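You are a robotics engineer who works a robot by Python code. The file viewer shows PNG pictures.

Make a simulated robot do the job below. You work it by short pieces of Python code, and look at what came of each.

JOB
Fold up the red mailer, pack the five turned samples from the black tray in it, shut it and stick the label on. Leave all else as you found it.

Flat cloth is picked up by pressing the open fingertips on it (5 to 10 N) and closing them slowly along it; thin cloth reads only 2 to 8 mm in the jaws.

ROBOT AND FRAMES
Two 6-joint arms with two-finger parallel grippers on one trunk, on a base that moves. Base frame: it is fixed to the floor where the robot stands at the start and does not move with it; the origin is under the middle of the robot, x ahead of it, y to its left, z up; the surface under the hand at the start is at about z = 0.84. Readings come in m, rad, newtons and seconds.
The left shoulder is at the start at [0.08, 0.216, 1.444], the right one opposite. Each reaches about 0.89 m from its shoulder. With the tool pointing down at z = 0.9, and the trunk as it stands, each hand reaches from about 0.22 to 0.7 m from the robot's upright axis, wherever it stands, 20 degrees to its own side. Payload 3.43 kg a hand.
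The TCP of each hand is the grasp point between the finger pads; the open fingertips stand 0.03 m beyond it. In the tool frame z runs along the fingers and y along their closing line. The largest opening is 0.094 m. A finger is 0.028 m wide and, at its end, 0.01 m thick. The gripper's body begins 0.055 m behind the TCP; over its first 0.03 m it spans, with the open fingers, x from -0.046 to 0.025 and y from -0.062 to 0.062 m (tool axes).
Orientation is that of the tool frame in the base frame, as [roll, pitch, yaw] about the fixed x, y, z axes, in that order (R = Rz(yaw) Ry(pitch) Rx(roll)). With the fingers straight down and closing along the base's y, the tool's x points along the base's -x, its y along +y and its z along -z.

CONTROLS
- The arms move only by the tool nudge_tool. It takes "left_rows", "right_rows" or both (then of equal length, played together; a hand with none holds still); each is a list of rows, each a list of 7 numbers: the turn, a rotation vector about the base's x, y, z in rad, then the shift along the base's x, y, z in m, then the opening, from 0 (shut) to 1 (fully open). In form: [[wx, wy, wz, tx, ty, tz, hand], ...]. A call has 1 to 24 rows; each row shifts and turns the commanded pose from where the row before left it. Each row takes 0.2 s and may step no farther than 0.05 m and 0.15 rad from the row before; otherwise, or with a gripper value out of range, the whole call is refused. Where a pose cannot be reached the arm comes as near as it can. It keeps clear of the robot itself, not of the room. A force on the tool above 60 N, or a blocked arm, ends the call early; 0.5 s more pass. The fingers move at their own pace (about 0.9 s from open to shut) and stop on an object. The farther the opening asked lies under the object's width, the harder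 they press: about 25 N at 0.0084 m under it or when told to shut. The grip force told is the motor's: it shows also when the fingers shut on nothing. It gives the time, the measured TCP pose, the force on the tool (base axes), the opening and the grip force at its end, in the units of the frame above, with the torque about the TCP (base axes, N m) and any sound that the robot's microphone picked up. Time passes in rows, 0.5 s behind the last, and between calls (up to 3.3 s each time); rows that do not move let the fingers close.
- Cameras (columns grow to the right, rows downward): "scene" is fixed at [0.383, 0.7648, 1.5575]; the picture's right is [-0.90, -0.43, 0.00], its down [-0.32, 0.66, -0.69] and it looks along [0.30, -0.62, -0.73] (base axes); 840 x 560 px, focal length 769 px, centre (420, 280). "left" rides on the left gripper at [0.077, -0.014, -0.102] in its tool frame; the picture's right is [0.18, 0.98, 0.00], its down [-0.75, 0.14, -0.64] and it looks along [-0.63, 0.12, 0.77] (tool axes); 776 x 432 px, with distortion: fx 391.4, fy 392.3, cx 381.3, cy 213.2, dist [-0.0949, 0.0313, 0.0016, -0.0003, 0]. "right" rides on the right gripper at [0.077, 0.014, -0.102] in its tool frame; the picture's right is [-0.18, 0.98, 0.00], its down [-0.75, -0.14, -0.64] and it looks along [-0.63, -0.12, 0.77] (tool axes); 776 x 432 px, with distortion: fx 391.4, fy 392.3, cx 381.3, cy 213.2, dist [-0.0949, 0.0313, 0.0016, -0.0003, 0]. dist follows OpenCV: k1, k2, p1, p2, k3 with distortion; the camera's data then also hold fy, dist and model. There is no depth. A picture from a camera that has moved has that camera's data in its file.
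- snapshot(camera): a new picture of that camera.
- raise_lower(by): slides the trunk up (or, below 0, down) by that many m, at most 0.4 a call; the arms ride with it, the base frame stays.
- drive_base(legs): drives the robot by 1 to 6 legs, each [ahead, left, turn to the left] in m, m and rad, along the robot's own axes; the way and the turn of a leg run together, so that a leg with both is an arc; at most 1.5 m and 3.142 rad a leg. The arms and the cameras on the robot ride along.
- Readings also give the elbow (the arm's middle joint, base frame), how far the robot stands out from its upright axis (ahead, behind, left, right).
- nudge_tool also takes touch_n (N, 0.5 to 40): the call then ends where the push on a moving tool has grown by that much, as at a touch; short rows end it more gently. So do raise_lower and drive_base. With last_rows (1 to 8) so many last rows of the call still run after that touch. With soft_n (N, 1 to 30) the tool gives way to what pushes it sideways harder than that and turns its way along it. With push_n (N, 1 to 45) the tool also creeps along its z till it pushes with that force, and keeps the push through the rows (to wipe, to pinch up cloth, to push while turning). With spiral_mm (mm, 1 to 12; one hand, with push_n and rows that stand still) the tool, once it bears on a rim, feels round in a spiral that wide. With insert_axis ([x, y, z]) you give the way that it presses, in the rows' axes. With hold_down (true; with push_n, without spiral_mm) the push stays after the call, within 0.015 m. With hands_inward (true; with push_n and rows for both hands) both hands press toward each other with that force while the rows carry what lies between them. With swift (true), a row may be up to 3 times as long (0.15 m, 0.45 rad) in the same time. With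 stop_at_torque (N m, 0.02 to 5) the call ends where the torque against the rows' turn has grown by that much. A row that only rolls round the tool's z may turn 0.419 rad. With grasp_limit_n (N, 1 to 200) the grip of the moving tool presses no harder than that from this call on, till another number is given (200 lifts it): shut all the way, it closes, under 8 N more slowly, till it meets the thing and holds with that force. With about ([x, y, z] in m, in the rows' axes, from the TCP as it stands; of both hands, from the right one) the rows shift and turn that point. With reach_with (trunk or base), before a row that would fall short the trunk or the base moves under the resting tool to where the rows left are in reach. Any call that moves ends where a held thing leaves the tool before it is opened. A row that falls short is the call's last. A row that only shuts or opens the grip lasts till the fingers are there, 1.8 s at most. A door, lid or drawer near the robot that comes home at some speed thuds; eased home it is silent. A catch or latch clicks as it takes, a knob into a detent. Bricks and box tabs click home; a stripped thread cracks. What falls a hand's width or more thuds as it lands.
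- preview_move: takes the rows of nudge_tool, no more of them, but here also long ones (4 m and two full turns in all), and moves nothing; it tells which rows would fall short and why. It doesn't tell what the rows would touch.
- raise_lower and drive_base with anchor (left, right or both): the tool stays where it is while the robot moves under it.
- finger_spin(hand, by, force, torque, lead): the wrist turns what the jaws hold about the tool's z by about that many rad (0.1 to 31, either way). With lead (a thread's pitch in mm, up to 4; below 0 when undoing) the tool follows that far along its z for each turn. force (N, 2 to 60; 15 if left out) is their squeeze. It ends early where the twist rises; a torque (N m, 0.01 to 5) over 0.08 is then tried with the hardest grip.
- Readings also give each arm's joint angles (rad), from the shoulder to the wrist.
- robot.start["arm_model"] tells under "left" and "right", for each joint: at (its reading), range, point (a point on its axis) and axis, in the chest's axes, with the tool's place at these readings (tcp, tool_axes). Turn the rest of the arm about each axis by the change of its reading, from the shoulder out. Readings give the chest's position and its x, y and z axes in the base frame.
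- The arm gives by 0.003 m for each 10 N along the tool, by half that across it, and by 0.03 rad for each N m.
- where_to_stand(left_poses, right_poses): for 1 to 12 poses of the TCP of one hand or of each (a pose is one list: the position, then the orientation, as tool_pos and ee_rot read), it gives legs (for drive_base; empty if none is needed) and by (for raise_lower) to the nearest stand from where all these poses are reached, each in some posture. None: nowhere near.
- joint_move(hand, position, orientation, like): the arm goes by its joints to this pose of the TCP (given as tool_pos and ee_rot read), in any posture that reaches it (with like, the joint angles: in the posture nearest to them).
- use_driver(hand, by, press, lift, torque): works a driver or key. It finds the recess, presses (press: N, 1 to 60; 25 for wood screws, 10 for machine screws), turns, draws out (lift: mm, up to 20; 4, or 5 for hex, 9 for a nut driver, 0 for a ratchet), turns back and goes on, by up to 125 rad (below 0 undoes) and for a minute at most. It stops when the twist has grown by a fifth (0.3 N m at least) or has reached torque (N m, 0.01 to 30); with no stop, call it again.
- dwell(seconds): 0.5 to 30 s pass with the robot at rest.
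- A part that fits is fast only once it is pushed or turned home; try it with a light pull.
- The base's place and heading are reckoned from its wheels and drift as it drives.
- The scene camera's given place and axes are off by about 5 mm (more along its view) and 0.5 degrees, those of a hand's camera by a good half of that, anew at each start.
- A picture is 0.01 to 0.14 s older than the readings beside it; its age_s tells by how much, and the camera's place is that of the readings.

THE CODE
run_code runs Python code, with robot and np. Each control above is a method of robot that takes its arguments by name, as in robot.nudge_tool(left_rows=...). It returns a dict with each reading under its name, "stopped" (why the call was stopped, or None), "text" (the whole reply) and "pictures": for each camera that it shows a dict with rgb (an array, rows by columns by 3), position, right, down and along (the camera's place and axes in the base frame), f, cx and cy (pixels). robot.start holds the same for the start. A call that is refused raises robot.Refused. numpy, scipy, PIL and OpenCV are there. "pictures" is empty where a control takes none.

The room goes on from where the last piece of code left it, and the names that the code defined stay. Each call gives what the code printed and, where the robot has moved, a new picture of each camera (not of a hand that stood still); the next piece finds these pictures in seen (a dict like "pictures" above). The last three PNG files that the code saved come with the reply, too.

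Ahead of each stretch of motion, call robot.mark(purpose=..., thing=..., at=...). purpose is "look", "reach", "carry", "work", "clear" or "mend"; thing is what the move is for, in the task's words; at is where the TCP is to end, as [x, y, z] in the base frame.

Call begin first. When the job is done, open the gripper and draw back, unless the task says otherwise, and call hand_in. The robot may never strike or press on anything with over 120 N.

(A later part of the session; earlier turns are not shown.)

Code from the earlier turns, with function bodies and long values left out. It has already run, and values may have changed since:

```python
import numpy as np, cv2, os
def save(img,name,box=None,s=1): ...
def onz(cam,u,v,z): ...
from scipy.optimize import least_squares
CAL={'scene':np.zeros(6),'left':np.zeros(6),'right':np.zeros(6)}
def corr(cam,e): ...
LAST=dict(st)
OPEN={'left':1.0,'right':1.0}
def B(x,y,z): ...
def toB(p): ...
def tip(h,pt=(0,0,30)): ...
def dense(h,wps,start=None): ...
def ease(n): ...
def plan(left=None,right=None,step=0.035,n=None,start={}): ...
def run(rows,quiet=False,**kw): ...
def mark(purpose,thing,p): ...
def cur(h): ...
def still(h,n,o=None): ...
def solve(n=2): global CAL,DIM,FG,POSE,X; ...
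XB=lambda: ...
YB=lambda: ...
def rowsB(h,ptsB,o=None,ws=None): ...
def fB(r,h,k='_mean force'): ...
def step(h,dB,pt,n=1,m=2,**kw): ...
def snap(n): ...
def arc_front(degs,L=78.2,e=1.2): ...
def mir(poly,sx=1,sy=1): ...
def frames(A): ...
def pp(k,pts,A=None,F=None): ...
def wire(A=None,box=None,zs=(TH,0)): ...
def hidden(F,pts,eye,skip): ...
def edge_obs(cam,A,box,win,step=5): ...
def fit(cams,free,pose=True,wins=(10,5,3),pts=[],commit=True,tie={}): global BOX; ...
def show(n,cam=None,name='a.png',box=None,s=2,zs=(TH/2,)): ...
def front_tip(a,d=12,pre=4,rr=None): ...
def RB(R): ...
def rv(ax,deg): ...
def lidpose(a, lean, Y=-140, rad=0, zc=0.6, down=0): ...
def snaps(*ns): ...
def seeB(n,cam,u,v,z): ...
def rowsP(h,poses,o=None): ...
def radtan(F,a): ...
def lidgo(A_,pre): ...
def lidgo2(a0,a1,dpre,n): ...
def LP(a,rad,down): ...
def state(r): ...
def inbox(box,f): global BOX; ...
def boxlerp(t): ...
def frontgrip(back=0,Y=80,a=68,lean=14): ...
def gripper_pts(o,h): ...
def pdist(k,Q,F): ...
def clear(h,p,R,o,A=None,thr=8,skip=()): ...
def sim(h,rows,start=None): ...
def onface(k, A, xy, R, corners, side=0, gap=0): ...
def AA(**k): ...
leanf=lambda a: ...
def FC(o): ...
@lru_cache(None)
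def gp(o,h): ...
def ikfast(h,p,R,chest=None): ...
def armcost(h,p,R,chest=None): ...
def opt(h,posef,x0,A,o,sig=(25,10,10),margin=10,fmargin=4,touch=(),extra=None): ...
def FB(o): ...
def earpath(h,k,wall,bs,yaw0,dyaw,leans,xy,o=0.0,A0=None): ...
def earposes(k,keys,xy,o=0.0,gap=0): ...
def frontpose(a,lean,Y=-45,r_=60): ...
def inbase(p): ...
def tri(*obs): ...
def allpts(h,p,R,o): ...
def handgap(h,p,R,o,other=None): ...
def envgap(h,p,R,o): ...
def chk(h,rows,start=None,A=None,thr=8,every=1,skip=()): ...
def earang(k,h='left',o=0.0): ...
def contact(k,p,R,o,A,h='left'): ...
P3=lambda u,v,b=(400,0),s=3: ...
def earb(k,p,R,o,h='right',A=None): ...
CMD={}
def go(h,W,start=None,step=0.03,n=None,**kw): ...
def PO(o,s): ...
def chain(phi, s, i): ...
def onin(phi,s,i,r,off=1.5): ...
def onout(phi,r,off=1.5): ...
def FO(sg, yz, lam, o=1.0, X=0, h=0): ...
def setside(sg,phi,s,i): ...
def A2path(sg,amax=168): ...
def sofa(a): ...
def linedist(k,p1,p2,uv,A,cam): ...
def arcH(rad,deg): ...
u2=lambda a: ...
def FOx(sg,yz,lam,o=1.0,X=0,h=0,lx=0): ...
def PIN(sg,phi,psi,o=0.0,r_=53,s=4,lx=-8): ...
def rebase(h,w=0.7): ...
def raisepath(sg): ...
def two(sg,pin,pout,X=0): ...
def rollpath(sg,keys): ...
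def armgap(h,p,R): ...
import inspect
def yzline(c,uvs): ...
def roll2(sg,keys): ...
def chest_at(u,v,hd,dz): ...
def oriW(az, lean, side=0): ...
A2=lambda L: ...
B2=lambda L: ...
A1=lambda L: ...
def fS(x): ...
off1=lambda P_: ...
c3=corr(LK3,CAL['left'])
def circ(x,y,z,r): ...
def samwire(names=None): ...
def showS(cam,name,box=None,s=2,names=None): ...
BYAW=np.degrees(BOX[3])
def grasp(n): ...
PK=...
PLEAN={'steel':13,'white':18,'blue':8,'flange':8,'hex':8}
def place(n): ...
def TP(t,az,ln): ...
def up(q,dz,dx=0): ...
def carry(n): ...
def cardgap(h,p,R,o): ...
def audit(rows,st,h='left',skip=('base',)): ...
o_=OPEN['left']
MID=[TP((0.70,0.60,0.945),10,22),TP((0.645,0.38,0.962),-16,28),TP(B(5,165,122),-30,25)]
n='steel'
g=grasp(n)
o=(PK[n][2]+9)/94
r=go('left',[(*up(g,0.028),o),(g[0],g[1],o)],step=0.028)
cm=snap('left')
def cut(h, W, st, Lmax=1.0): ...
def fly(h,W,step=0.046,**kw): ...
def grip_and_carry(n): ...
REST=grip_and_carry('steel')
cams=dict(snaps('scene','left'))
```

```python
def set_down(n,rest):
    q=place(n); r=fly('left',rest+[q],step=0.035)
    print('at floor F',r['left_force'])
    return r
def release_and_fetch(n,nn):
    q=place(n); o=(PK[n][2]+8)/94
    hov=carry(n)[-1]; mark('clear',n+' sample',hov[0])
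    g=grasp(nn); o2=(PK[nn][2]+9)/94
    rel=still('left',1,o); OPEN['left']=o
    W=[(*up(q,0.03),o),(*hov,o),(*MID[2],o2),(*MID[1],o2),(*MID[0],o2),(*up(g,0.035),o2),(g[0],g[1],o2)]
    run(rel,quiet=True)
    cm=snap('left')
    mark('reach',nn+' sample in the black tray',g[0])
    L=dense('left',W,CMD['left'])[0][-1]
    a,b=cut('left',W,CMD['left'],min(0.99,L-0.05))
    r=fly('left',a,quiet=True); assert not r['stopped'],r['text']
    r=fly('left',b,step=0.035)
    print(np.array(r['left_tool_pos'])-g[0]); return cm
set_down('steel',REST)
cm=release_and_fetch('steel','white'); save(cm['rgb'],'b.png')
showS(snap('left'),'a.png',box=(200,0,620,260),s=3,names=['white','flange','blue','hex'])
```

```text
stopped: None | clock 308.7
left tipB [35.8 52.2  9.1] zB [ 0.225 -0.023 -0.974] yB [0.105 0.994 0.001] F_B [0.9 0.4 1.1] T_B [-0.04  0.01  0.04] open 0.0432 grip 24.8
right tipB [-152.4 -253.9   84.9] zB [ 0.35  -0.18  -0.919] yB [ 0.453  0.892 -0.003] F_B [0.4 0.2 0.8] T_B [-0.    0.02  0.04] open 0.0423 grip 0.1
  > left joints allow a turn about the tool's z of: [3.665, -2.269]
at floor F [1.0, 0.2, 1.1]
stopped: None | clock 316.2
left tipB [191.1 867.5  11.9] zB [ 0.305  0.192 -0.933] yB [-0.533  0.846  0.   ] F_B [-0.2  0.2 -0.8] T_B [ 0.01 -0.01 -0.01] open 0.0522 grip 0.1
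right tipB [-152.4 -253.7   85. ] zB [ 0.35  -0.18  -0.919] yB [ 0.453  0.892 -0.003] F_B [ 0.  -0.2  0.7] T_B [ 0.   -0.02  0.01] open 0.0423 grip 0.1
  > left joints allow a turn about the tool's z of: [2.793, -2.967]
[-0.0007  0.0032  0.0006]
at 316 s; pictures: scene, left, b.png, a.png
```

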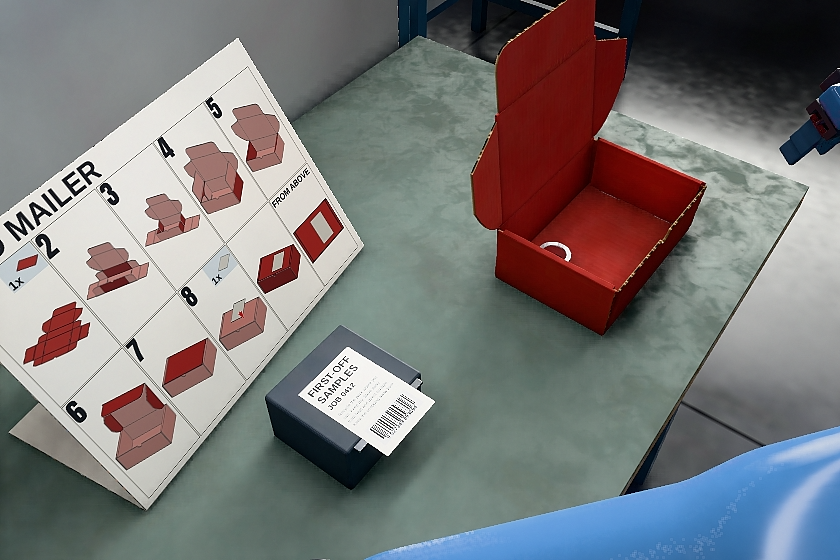

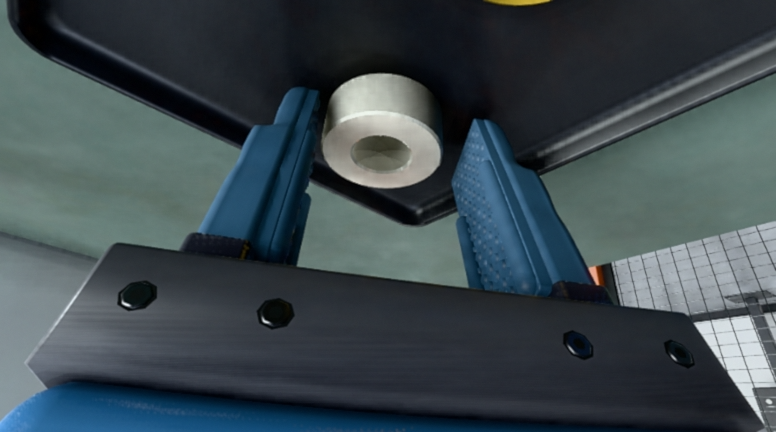

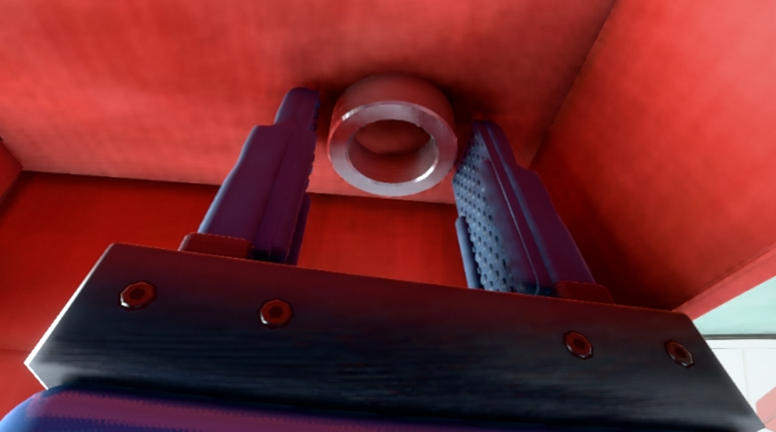

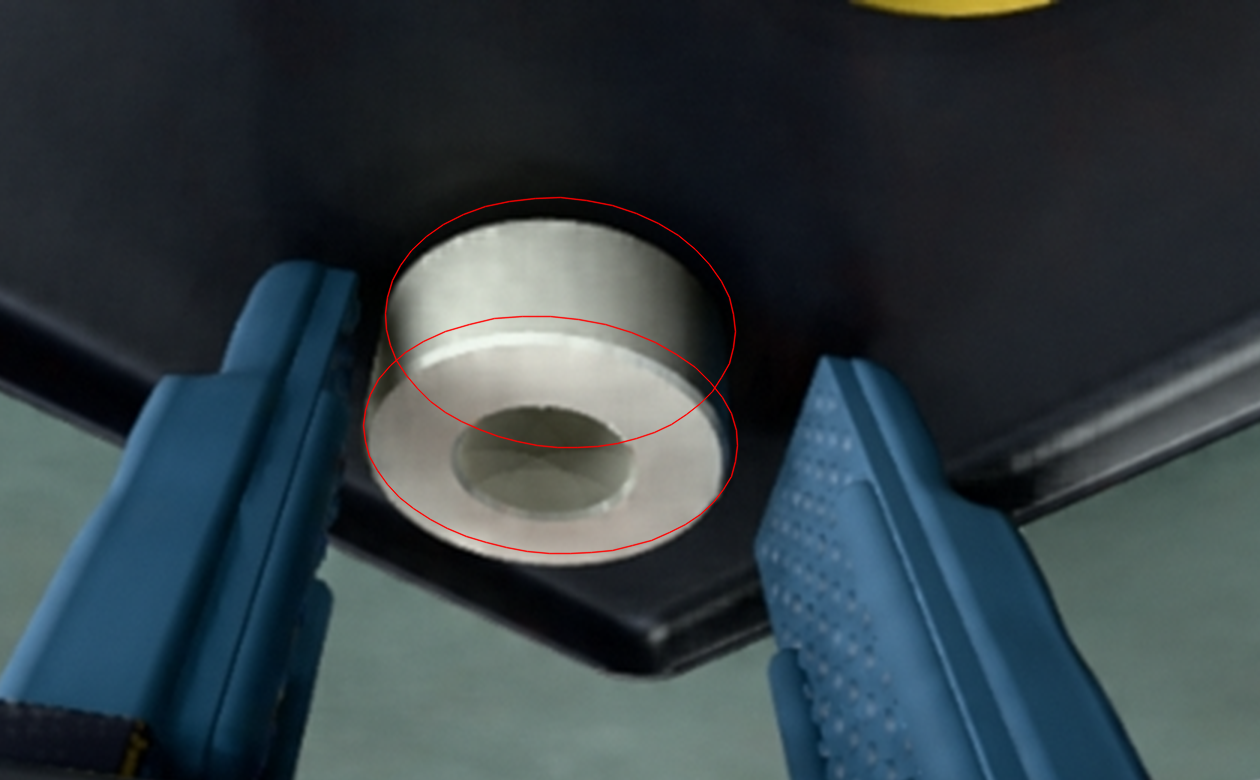

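```python
REST=grip_and_carry('white')
assert LAST['left_finger_force']>15 and LAST['left_opening']>0.036 and not LAST['stopped']
set_down('white',REST)
cm=release_and_fetch('white','blue'); save(cm['rgb'],'b.png')
showS(snap('left'),'a.png',box=(200,0,620,260),s=3,names=['flange','blue','hex'])
```

```text
grip 0.0407 25.0
stopped: None | clock 322.7
left tipB [ 35.3 -51.1  96.5] zB [ 0.303 -0.067 -0.951] yB [ 0.21   0.978 -0.002] F_B [ 0.7 -0.1 -0.5] T_B [-0.    0.02  0.  ] open 0.0407 grip 25.1
right tipB [-152.5 -253.9   84.8] zB [ 0.35  -0.18  -0.919] yB [ 0.453  0.892 -0.002] F_B [0.  0.3 0.3] T_B [-0.01  0.01 -0.02] open 0.0423 grip 0.1
  > left joints allow a turn about the tool's z of: [3.665, -2.269]
stopped: None | clock 324.3
left tipB [ 35.8 -55.1  11.6] zB [ 0.304 -0.068 -0.95 ] yB [ 0.21   0.978 -0.003] F_B [-1.  -0.9 -0.2] T_B [-0.03 -0.01  0.  ] open 0.0407 grip 25.3
right tipB [-152.5 -253.9   84.9] zB [ 0.35  -0.18  -0.919] yB [ 0.453  0.892 -0.002] F_B [-0.6  0.2  0.2] T_B [ 0.04  0.01 -0.02] open 0.0423 grip 0.0
  > left joints allow a turn about the tool's z of: [3.665, -2.094]
at floor F [-1.2, -0.7, -0.2]
stopped: None | clock 332.0
left tipB [ 38.1 882.1   8.7] zB [ 0.04   0.132 -0.99 ] yB [-0.961  0.278 -0.002] F_B [0.7 1.  0.4] T_B [0.01 0.01 0.  ] open 0.0607 grip 0.0
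right tipB [-152.5 -253.6   85.1] zB [ 0.35  -0.181 -0.919] yB [ 0.453  0.892 -0.003] F_B [-0.1  0.3 -0.2] T_B [ 0.   -0.01 -0.04] open 0.0423 grip 0.0
  > left joints allow a turn about the tool's z of: [3.491, -2.443]
[-0.0026  0.0028  0.0007]
at 332 s; pictures: scene, left, b.png, a.png
```

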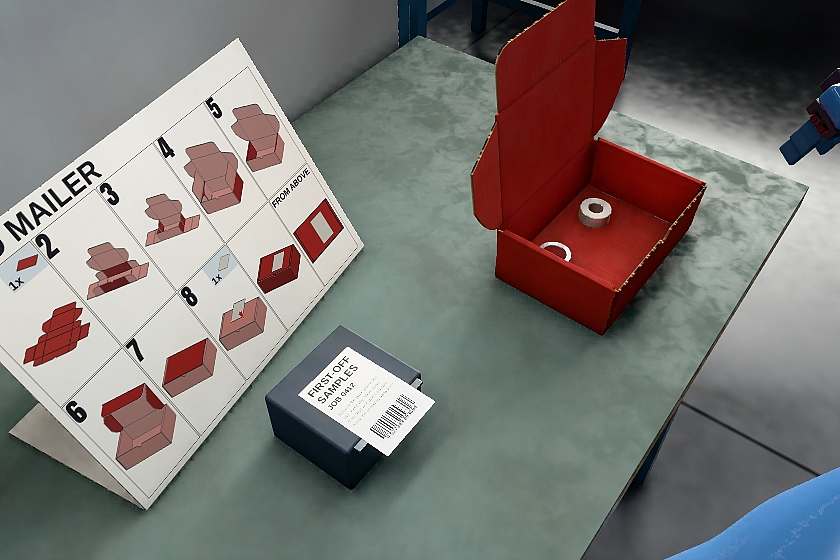

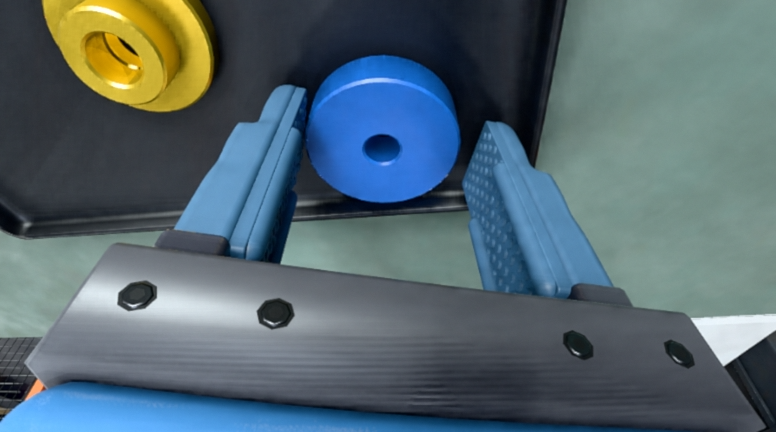

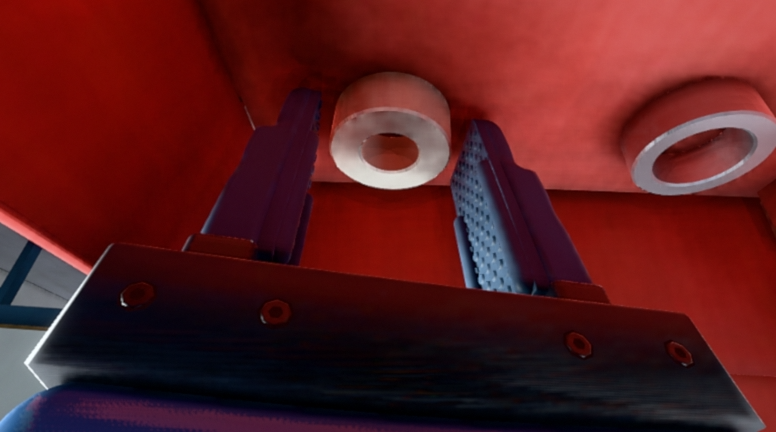

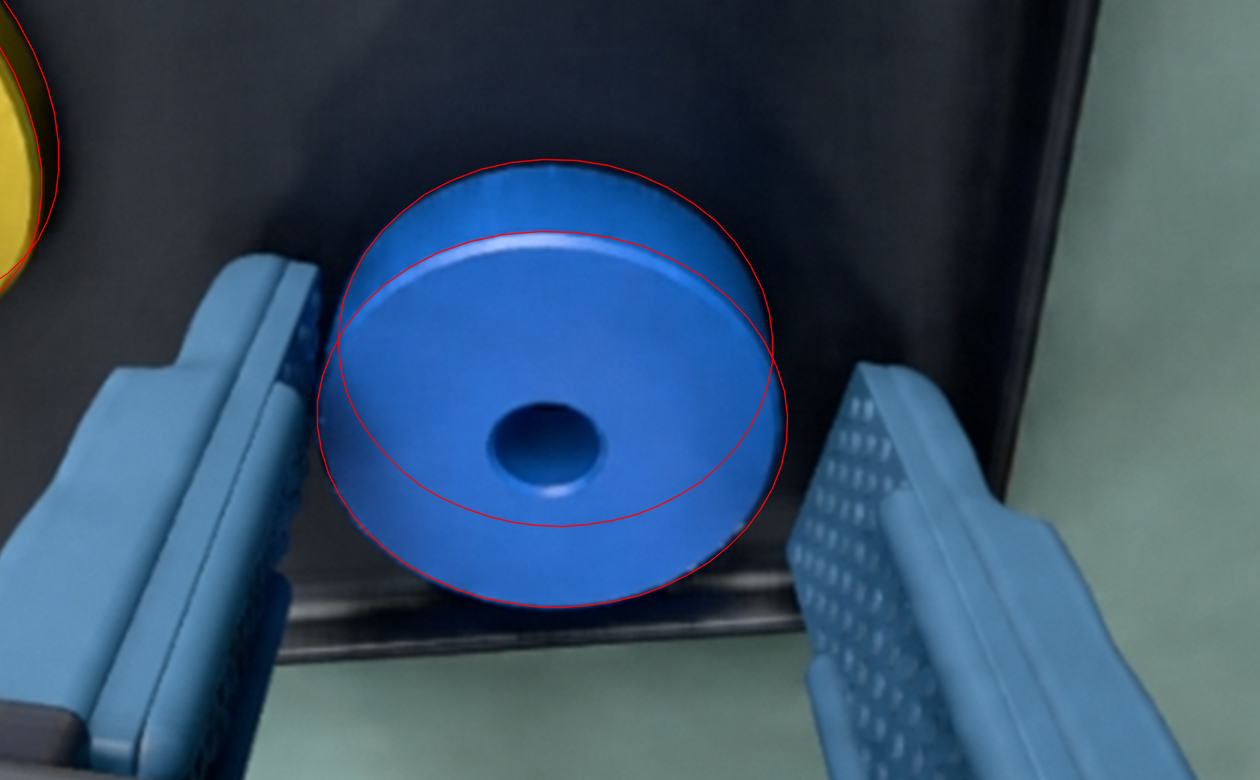

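```python
exec(inspect.getsource(release_and_fetch).replace("o2=(PK[nn][2]+9)/94","o2=(PK[nn][2]+14)/94"))
REST=grip_and_carry('blue')
assert LAST['left_finger_force']>15 and LAST['left_opening']>0.045 and not LAST['stopped']
set_down('blue',REST)
cm=release_and_fetch('blue','flange'); save(cm['rgb'],'b.png')
showS(snap('left'),'a.png',box=(200,0,620,260),s=3,names=['flange','hex'])
```

```text
grip 0.0508 24.9
Traceback (most recent call last):
  File "code174", line 17, in grip_and_carry
    r=fly('left',a); return b
  File "code174", line 10, in fly
    return go(h,W,n=n,**kw)
  File "code98", line 6, in go
    r=run(rows,**kw)
  File "code8", line 56, in run
    r=took(robot.nudge_tool(**part,**kw),quiet=True)
           ~~~~~~~~~~~~~~~~^^^^^^^^^^^^^
Refused: row 6 steps farther than a row can; nothing moved
at 333 s; pictures: scene, left
```

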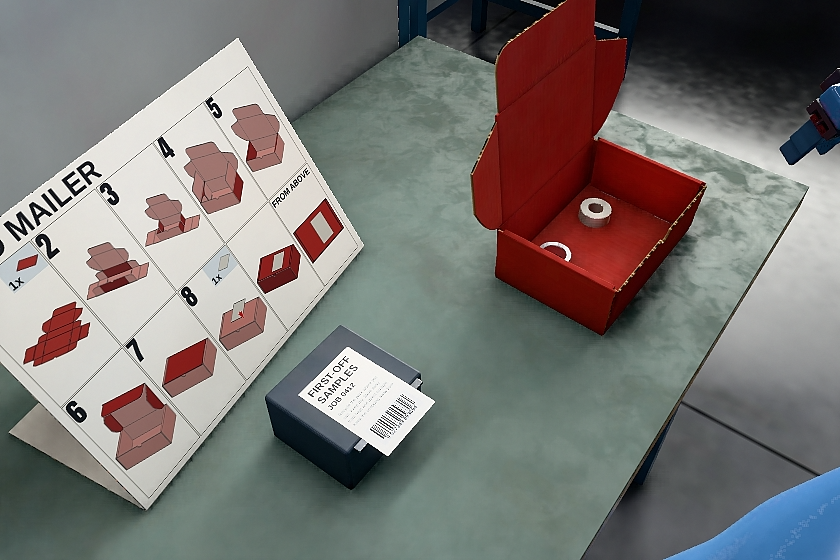

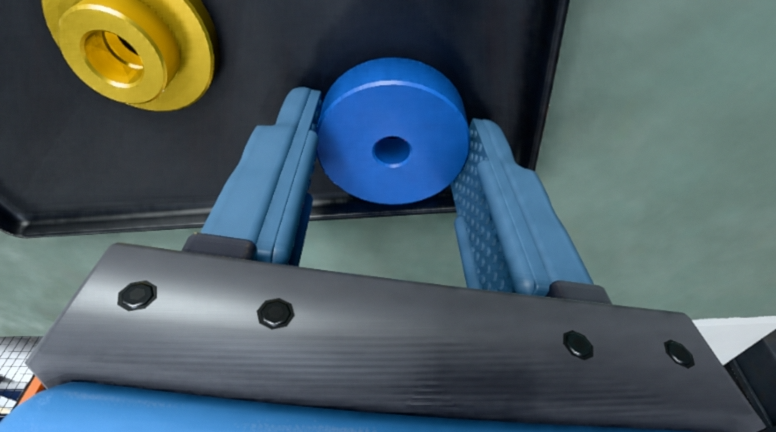

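```python
def plan2(h,W,st,frac=0.9,n=None):
    s,fp,fr,os_=dense(h,W,st); t=np.linspace(0,s[-1],600); P_=fp(t); Rs=fr(t)
    m=np.r_[0,np.cumsum(np.maximum(np.linalg.norm(np.diff(P_,axis=0),axis=1)/0.05,(Rs[1:]*Rs[:-1].inv()).magnitude()/0.15)+1e-9)]
    if n is None:
        n=1
        while np.diff(ease(n)).max()*m[-1]>frac: n+=1
        if n>24 and np.diff(ease(24)).max()*m[-1]<0.995: n=24
    tt=np.clip(np.interp(ease(n)*m[-1],m,t),0,s[-1]); p=fp(tt); R=fr(tt); o=np.interp(tt,s,os_)
    return {h+'_rows':[[*map(float,(R[i+1]*R[i].inv()).as_rotvec()),*map(float,p[i+1]-p[i]),float(np.clip(o[i+1],0,1))] for i in range(n)]}
def fly(h,W,step=0.046,**kw):
    rows=plan2(h,W,CMD[h],frac=step/0.05); r=run(rows,**kw); CMD[h]=W[-1][:2] if not r['stopped'] else None; return r
def carry_it(n):
    mark('carry',n+' sample into the red mailer',place(n)[0])
    a,b=cut('left',carry(n),CMD['left'],0.97)
    r=fly('left',a); return b
def release_and_fetch(n,nn):
    q=place(n); o=(PK[n][2]+8)/94
    hov=carry(n)[-1]; mark('clear',n+' sample',hov[0])
    g=grasp(nn); o2=(PK[nn][2]+14)/94
    W=[(*up(q,0.03),o),(*hov,o),(*MID[2],o2),(*MID[1],o2),(*MID[0],o2),(*up(g,0.035),o2),(g[0],g[1],o2)]
    run(still('left',1,o),quiet=True)
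    cm=snap('left')
    mark('reach',nn+' sample in the black tray',g[0])
    L=dense('left',W,CMD['left'])[0][-1]
    a,b=cut('left',W,CMD['left'],min(0.97,L-0.05))
    r=fly('left',a,quiet=True); assert not r['stopped'],r['text']
    r=fly('left',b,step=0.035)
    print(np.array(r['left_tool_pos'])-g[0]); return cm
REST=carry_it('blue')
assert LAST['left_finger_force']>15 and LAST['left_opening']>0.045 and not LAST['stopped']
set_down('blue',REST)
cm=release_and_fetch('blue','flange'); save(cm['rgb'],'b.png')
showS(snap('left'),'a.png',box=(200,0,620,260),s=3,names=['flange','hex'])
```

```text
stopped: None | clock 338.2
left tipB [-30.4  49.3  93. ] zB [ 0.208 -0.022 -0.978] yB [ 0.105  0.994 -0.   ] F_B [0.3 0.3 0. ] T_B [-0.01 -0.03  0.01] open 0.0508 grip 25.4
right tipB [-152.5 -253.9   84.8] zB [ 0.35  -0.18  -0.919] yB [ 0.453  0.892 -0.002] F_B [0.4 0.4 0.1] T_B [0.04 0.01 0.01] open 0.0423 grip 0.0
  > left joints allow a turn about the tool's z of: [3.665, -2.269]
stopped: None | clock 339.2
left tipB [-32.3  49.    7. ] zB [ 0.139 -0.017 -0.99 ] yB [ 0.105  0.994 -0.002] F_B [ 1.1 -0.4  4.9] T_B [ 0.15 -0.06 -0.02] open 0.0508 grip 25.5
right tipB [-153.  -253.6   85.3] zB [ 0.35  -0.181 -0.919] yB [ 0.452  0.892 -0.003] F_B [-0.4  0.4  0.1] T_B [-0.02  0.04  0.01] open 0.0423 grip 0.1
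  > left joints allow a turn about the tool's z of: [3.665, -2.094]
at floor F [1.0, -0.6, 4.9]
stopped: None | clock 346.6
left tipB [114.8 840.6  13.5] zB [ 0.113  0.083 -0.99 ] yB [-0.617  0.787 -0.004] F_B [0.2 1.  0.2] T_B [ 0.01 -0.01 -0.03] open 0.0439 grip 0.1
right tipB [-152.5 -253.3   85.5] zB [ 0.351 -0.18  -0.919] yB [ 0.452  0.892 -0.002] F_B [ 0.7 -0.5  0.2] T_B [-0.02 -0.02  0.01] open 0.0423 grip 0.1
  > left joints allow a turn about the tool's z of: [2.967, -2.967]
[-0.0002  0.0022  0.0004]
at 347 s; pictures: scene, left, b.png, a.png
```

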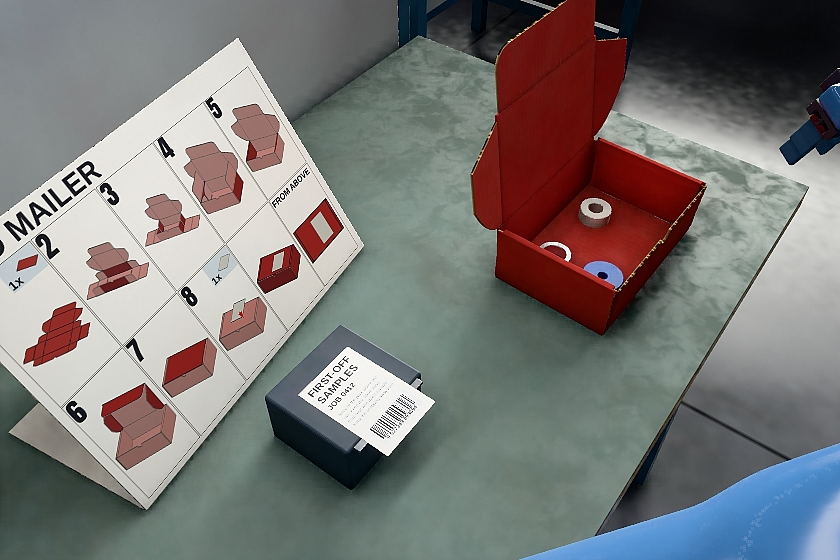

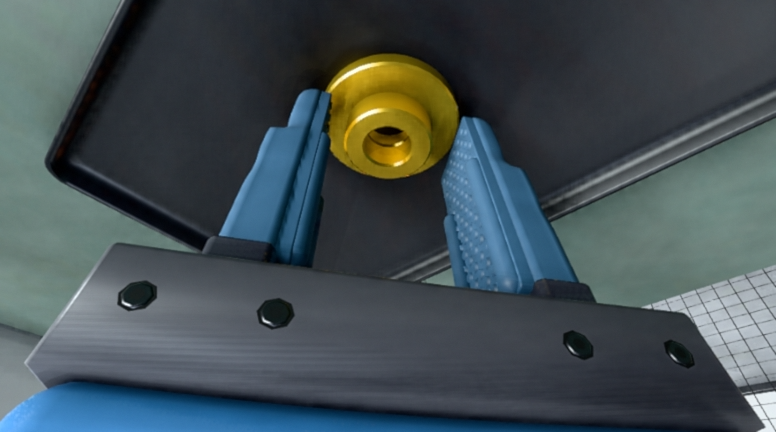

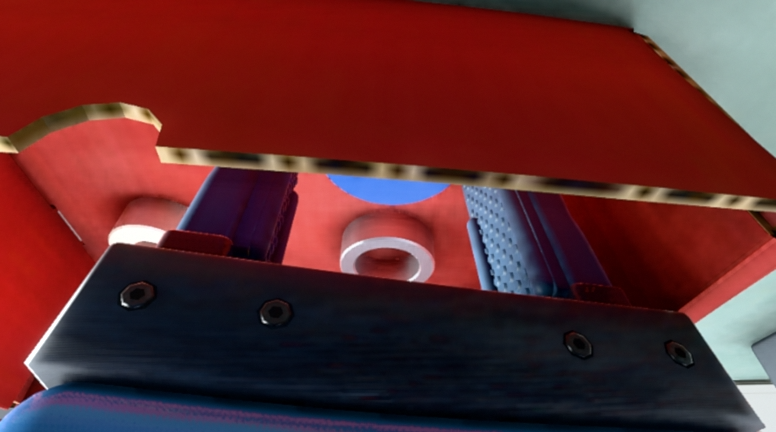

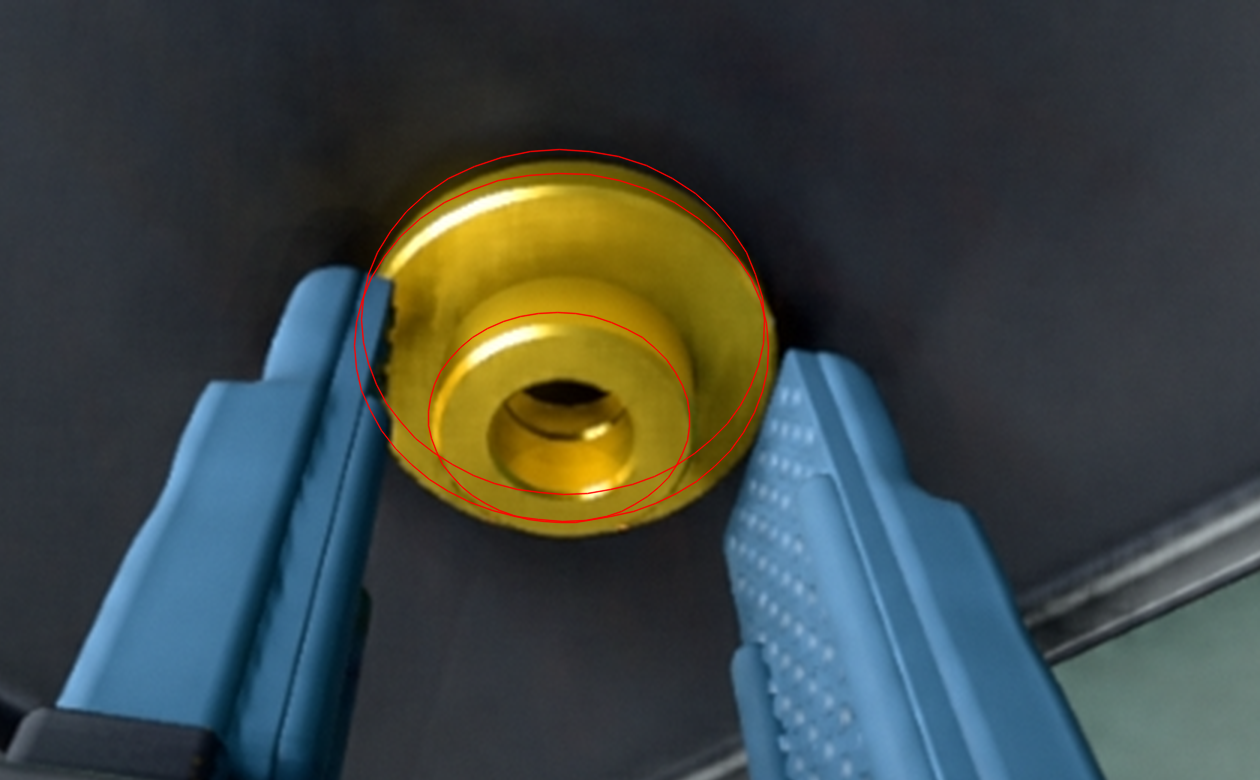

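```python
def place(n):
    az,ln,d,zl,spot,yw=PK[n]; R_=oriW(BYAW+yw,PLEAN[n]); h=grasp(n)[2]
    return B(spot[0]+2,spot[1],3+h*1000+1.8)-R_[:,2]*0.03,R_
def grip(n):
    r=run(still('left',1,0.0),quiet=True)
    print('grip',r['left_opening'],r['left_finger_force'])
    assert abs(r['left_opening']*1000-PK[n][2])<5 and r['left_finger_force']>15
grip('flange'); REST=carry_it('flange')
assert LAST['left_finger_force']>15 and LAST['left_opening']>0.024 and not LAST['stopped']
save(snap('left')['rgb'],'c.png')
set_down('flange',REST)
cm=release_and_fetch('flange','hex'); save(cm['rgb'],'b.png')
showS(snap('left'),'a.png',box=(200,0,620,260),s=3,names=['hex'])
```

```text
grip 0.0289 24.8
stopped: None | clock 352.6
left tipB [-25.9 -50.4  98. ] zB [ 0.202 -0.042 -0.978] yB [ 0.204  0.979 -0.   ] F_B [-0.6 -0.3 -0.6] T_B [ 0.01  0.01 -0.03] open 0.0289 grip 24.8
right tipB [-152.4 -253.5   85.2] zB [ 0.351 -0.18  -0.919] yB [ 0.452  0.892 -0.002] F_B [-0.7  0.   0.1] T_B [ 0.03 -0.03  0.02] open 0.0423 grip 0.0
  > left joints allow a turn about the tool's z of: [3.665, -2.094]
stopped: None | clock 353.7
left tipB [-31.4 -49.4  13.8] zB [ 0.137 -0.028 -0.99 ] yB [0.205 0.979 0.001] F_B [ 0.5  0.6 -1.7] T_B [-0.04 -0.04  0.  ] open 0.0289 grip 24.7
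right tipB [-152.5 -253.6   85.3] zB [ 0.351 -0.18  -0.919] yB [ 0.452  0.892 -0.002] F_B [ 0.2 -1.  -0.1] T_B [ 0.03 -0.03 -0.04] open 0.0423 grip 0.0
  > left joints allow a turn about the tool's z of: [3.665, -2.094]
at floor F [0.6, 0.5, -1.7]
stopped: None | clock 360.4
left tipB [ 24.3 793.6  16.8] zB [ 0.111  0.089 -0.99 ] yB [-0.646  0.764 -0.004] F_B [0.1 0.1 1.7] T_B [-0.02 -0.   -0.01] open 0.0411 grip 0.1
right tipB [-152.6 -253.4   85.5] zB [ 0.351 -0.18  -0.919] yB [ 0.452  0.892 -0.002] F_B [-0.5 -0.3 -0.1] T_B [ 0.03  0.04 -0.01] open 0.0423 grip 0.1
  > left joints allow a turn about the tool's z of: [2.967, -2.967]
[-0.002   0.002   0.0018]
at 360 s; pictures: scene, left, c.png, b.png, a.png
```

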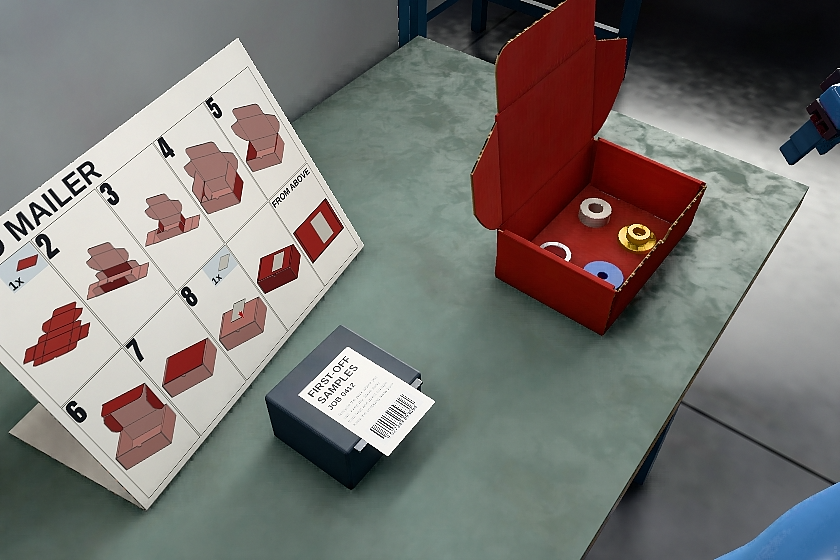

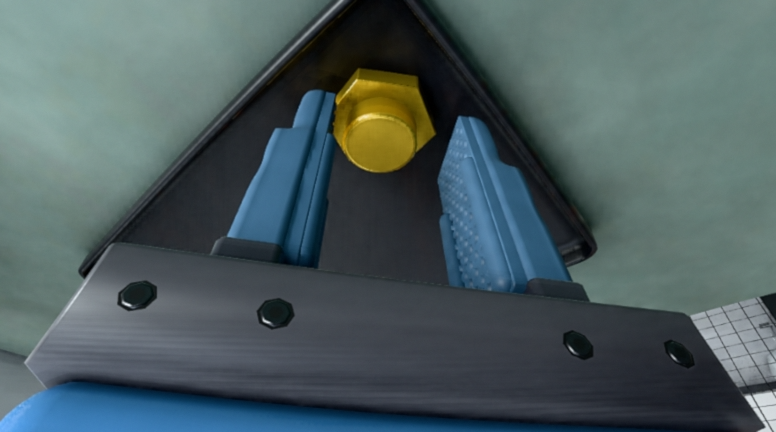

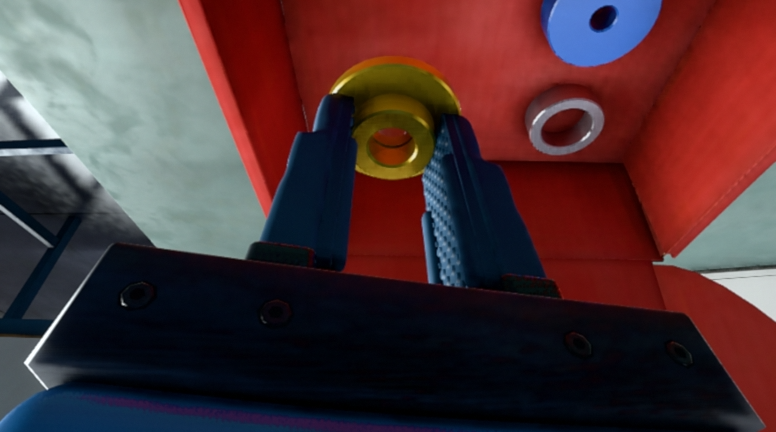

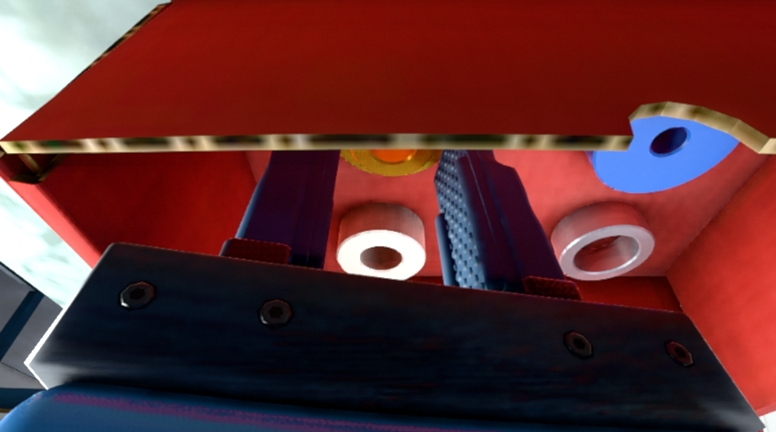

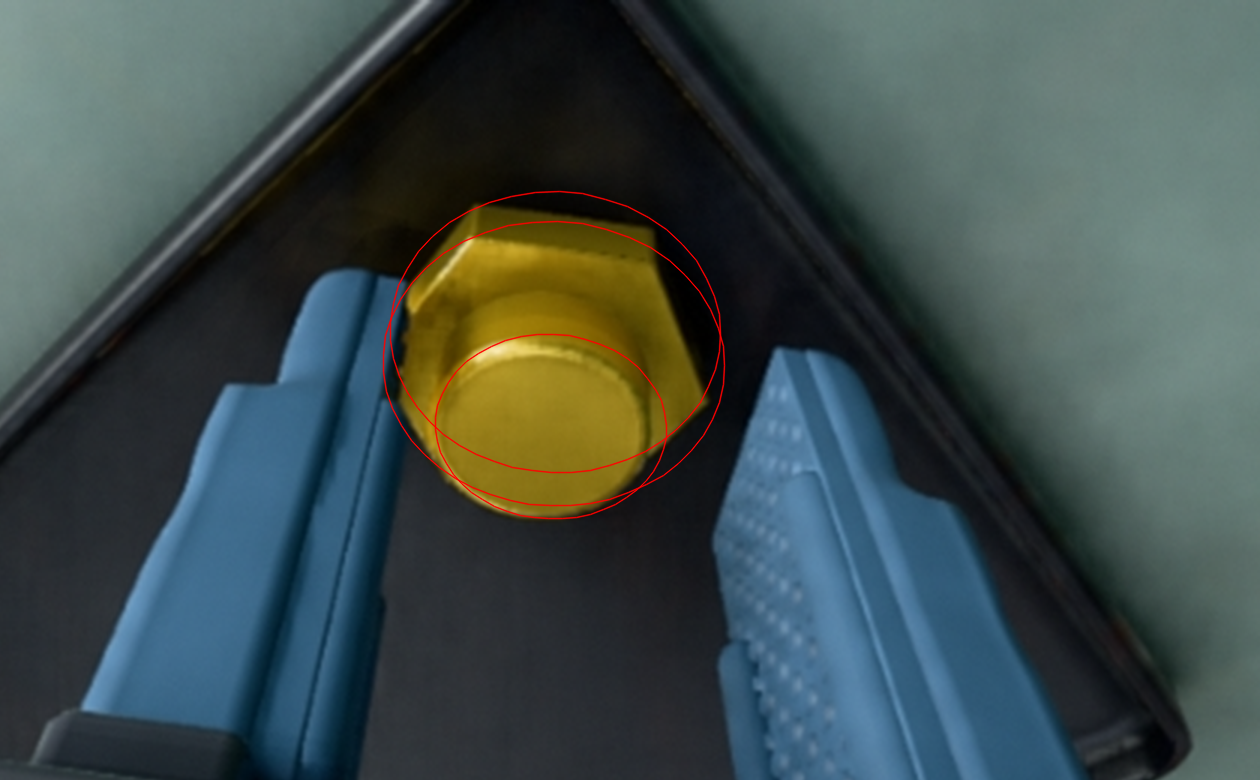

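```python
rr=robot.snapshot(camera='left'); print([k for k in rr]); c5=corr(rr['pictures']['left'],CAL['left'])
A5=lambda L:[(200+x/3-.5,y/3-.5) for x,y in L]; A3=lambda L:[(250+x/3-.5,y/3-.5) for x,y in L]
top=[(c5,A5([(437,430),(540,343),(650,430),(540,518),(470,365),(620,370),(620,492),(465,490)])),(c3,A3([(1095,95),(1165,157),(1250,122),(1310,50),(1115,35)]))]
def ft(x): return [1000*(np.hypot(*(onz(c,*uv,x[2])[:2]-x[:2]))-x[3]) for c,L in top for uv in L]
s=least_squares(ft,[0.678,0.786,0.862,0.013],x_scale=.001); print(s.x,np.abs(s.fun).max())
for z in(0.850,0.852,0.854): print(z,[(1000*(onz(c5,*uv,z)[:2]-s.x[:2])).round(1) for uv in A5([(472,240),(658,260),(708,402)])])
print(tip('left',(14,0,30)),tip('left',(-14,0,30)))
```

```text
['stopped', 'text', 'taken', 'pictures']
[0.678  0.7847 0.864  0.0125] 0.4241059435369041
0.85 [array([ -8. , -17.3]), array([-19.6,   0.7]), array([-8.8, 19.1])]
0.852 [array([ -9. , -17.8]), array([-20.4,  -0.1]), array([-9.8, 17.9])]
0.854 [array([-10. , -18.3]), array([-21.2,  -0.9]), array([-10.8,  16.8])]
[ 13.7035 784.6838  14.7717] [ 34.8602 802.5906  18.7391]
at 360 s; pictures: none, as the robot has not moved
```

```python
PK['hex']=(28,8,25,0.8548,(9,-2),-8)
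grip('hex'); REST=carry_it('hex')
assert LAST['left_finger_force']>15 and LAST['left_opening']>0.02 and not LAST['stopped']
save(snap('left')['rgb'],'c.png')
set_down('hex',REST)
```

```text
grip 0.0249 24.9
stopped: None | clock 366.0
left tipB [ 11.6  -1.6 100.8] zB [ 0.207 -0.031 -0.978] yB [ 0.14   0.99  -0.002] F_B [-0.5  1.1 -0.9] T_B [ 0.03 -0.03  0.  ] open 0.0249 grip 25.2
right tipB [-152.6 -253.5   85.3] zB [ 0.351 -0.18  -0.919] yB [ 0.452  0.892 -0.002] F_B [ 0.1  0.1 -0.3] T_B [0.   0.04 0.03] open 0.0423 grip 0.0
  > left joints allow a turn about the tool's z of: [3.665, -2.269]
stopped: None | clock 367.1
left tipB [ 9.8 -2.5 17.6] zB [ 0.138 -0.019 -0.99 ] yB [0.141 0.99  0.   ] F_B [ 0.3  0.2 -1.4] T_B [ 0.   -0.01  0.03] open 0.0249 grip 25.1
right tipB [-152.5 -253.6   85.3] zB [ 0.351 -0.18  -0.919] yB [ 0.452  0.892 -0.002] F_B [-0.3 -0.3  0. ] T_B [ 0.03  0.01 -0.02] open 0.0423 grip 0.1
  > left joints allow a turn about the tool's z of: [3.665, -2.094]
at floor F [0.3, 0.1, -1.4]
at 367 s; pictures: scene, left, c.png
```

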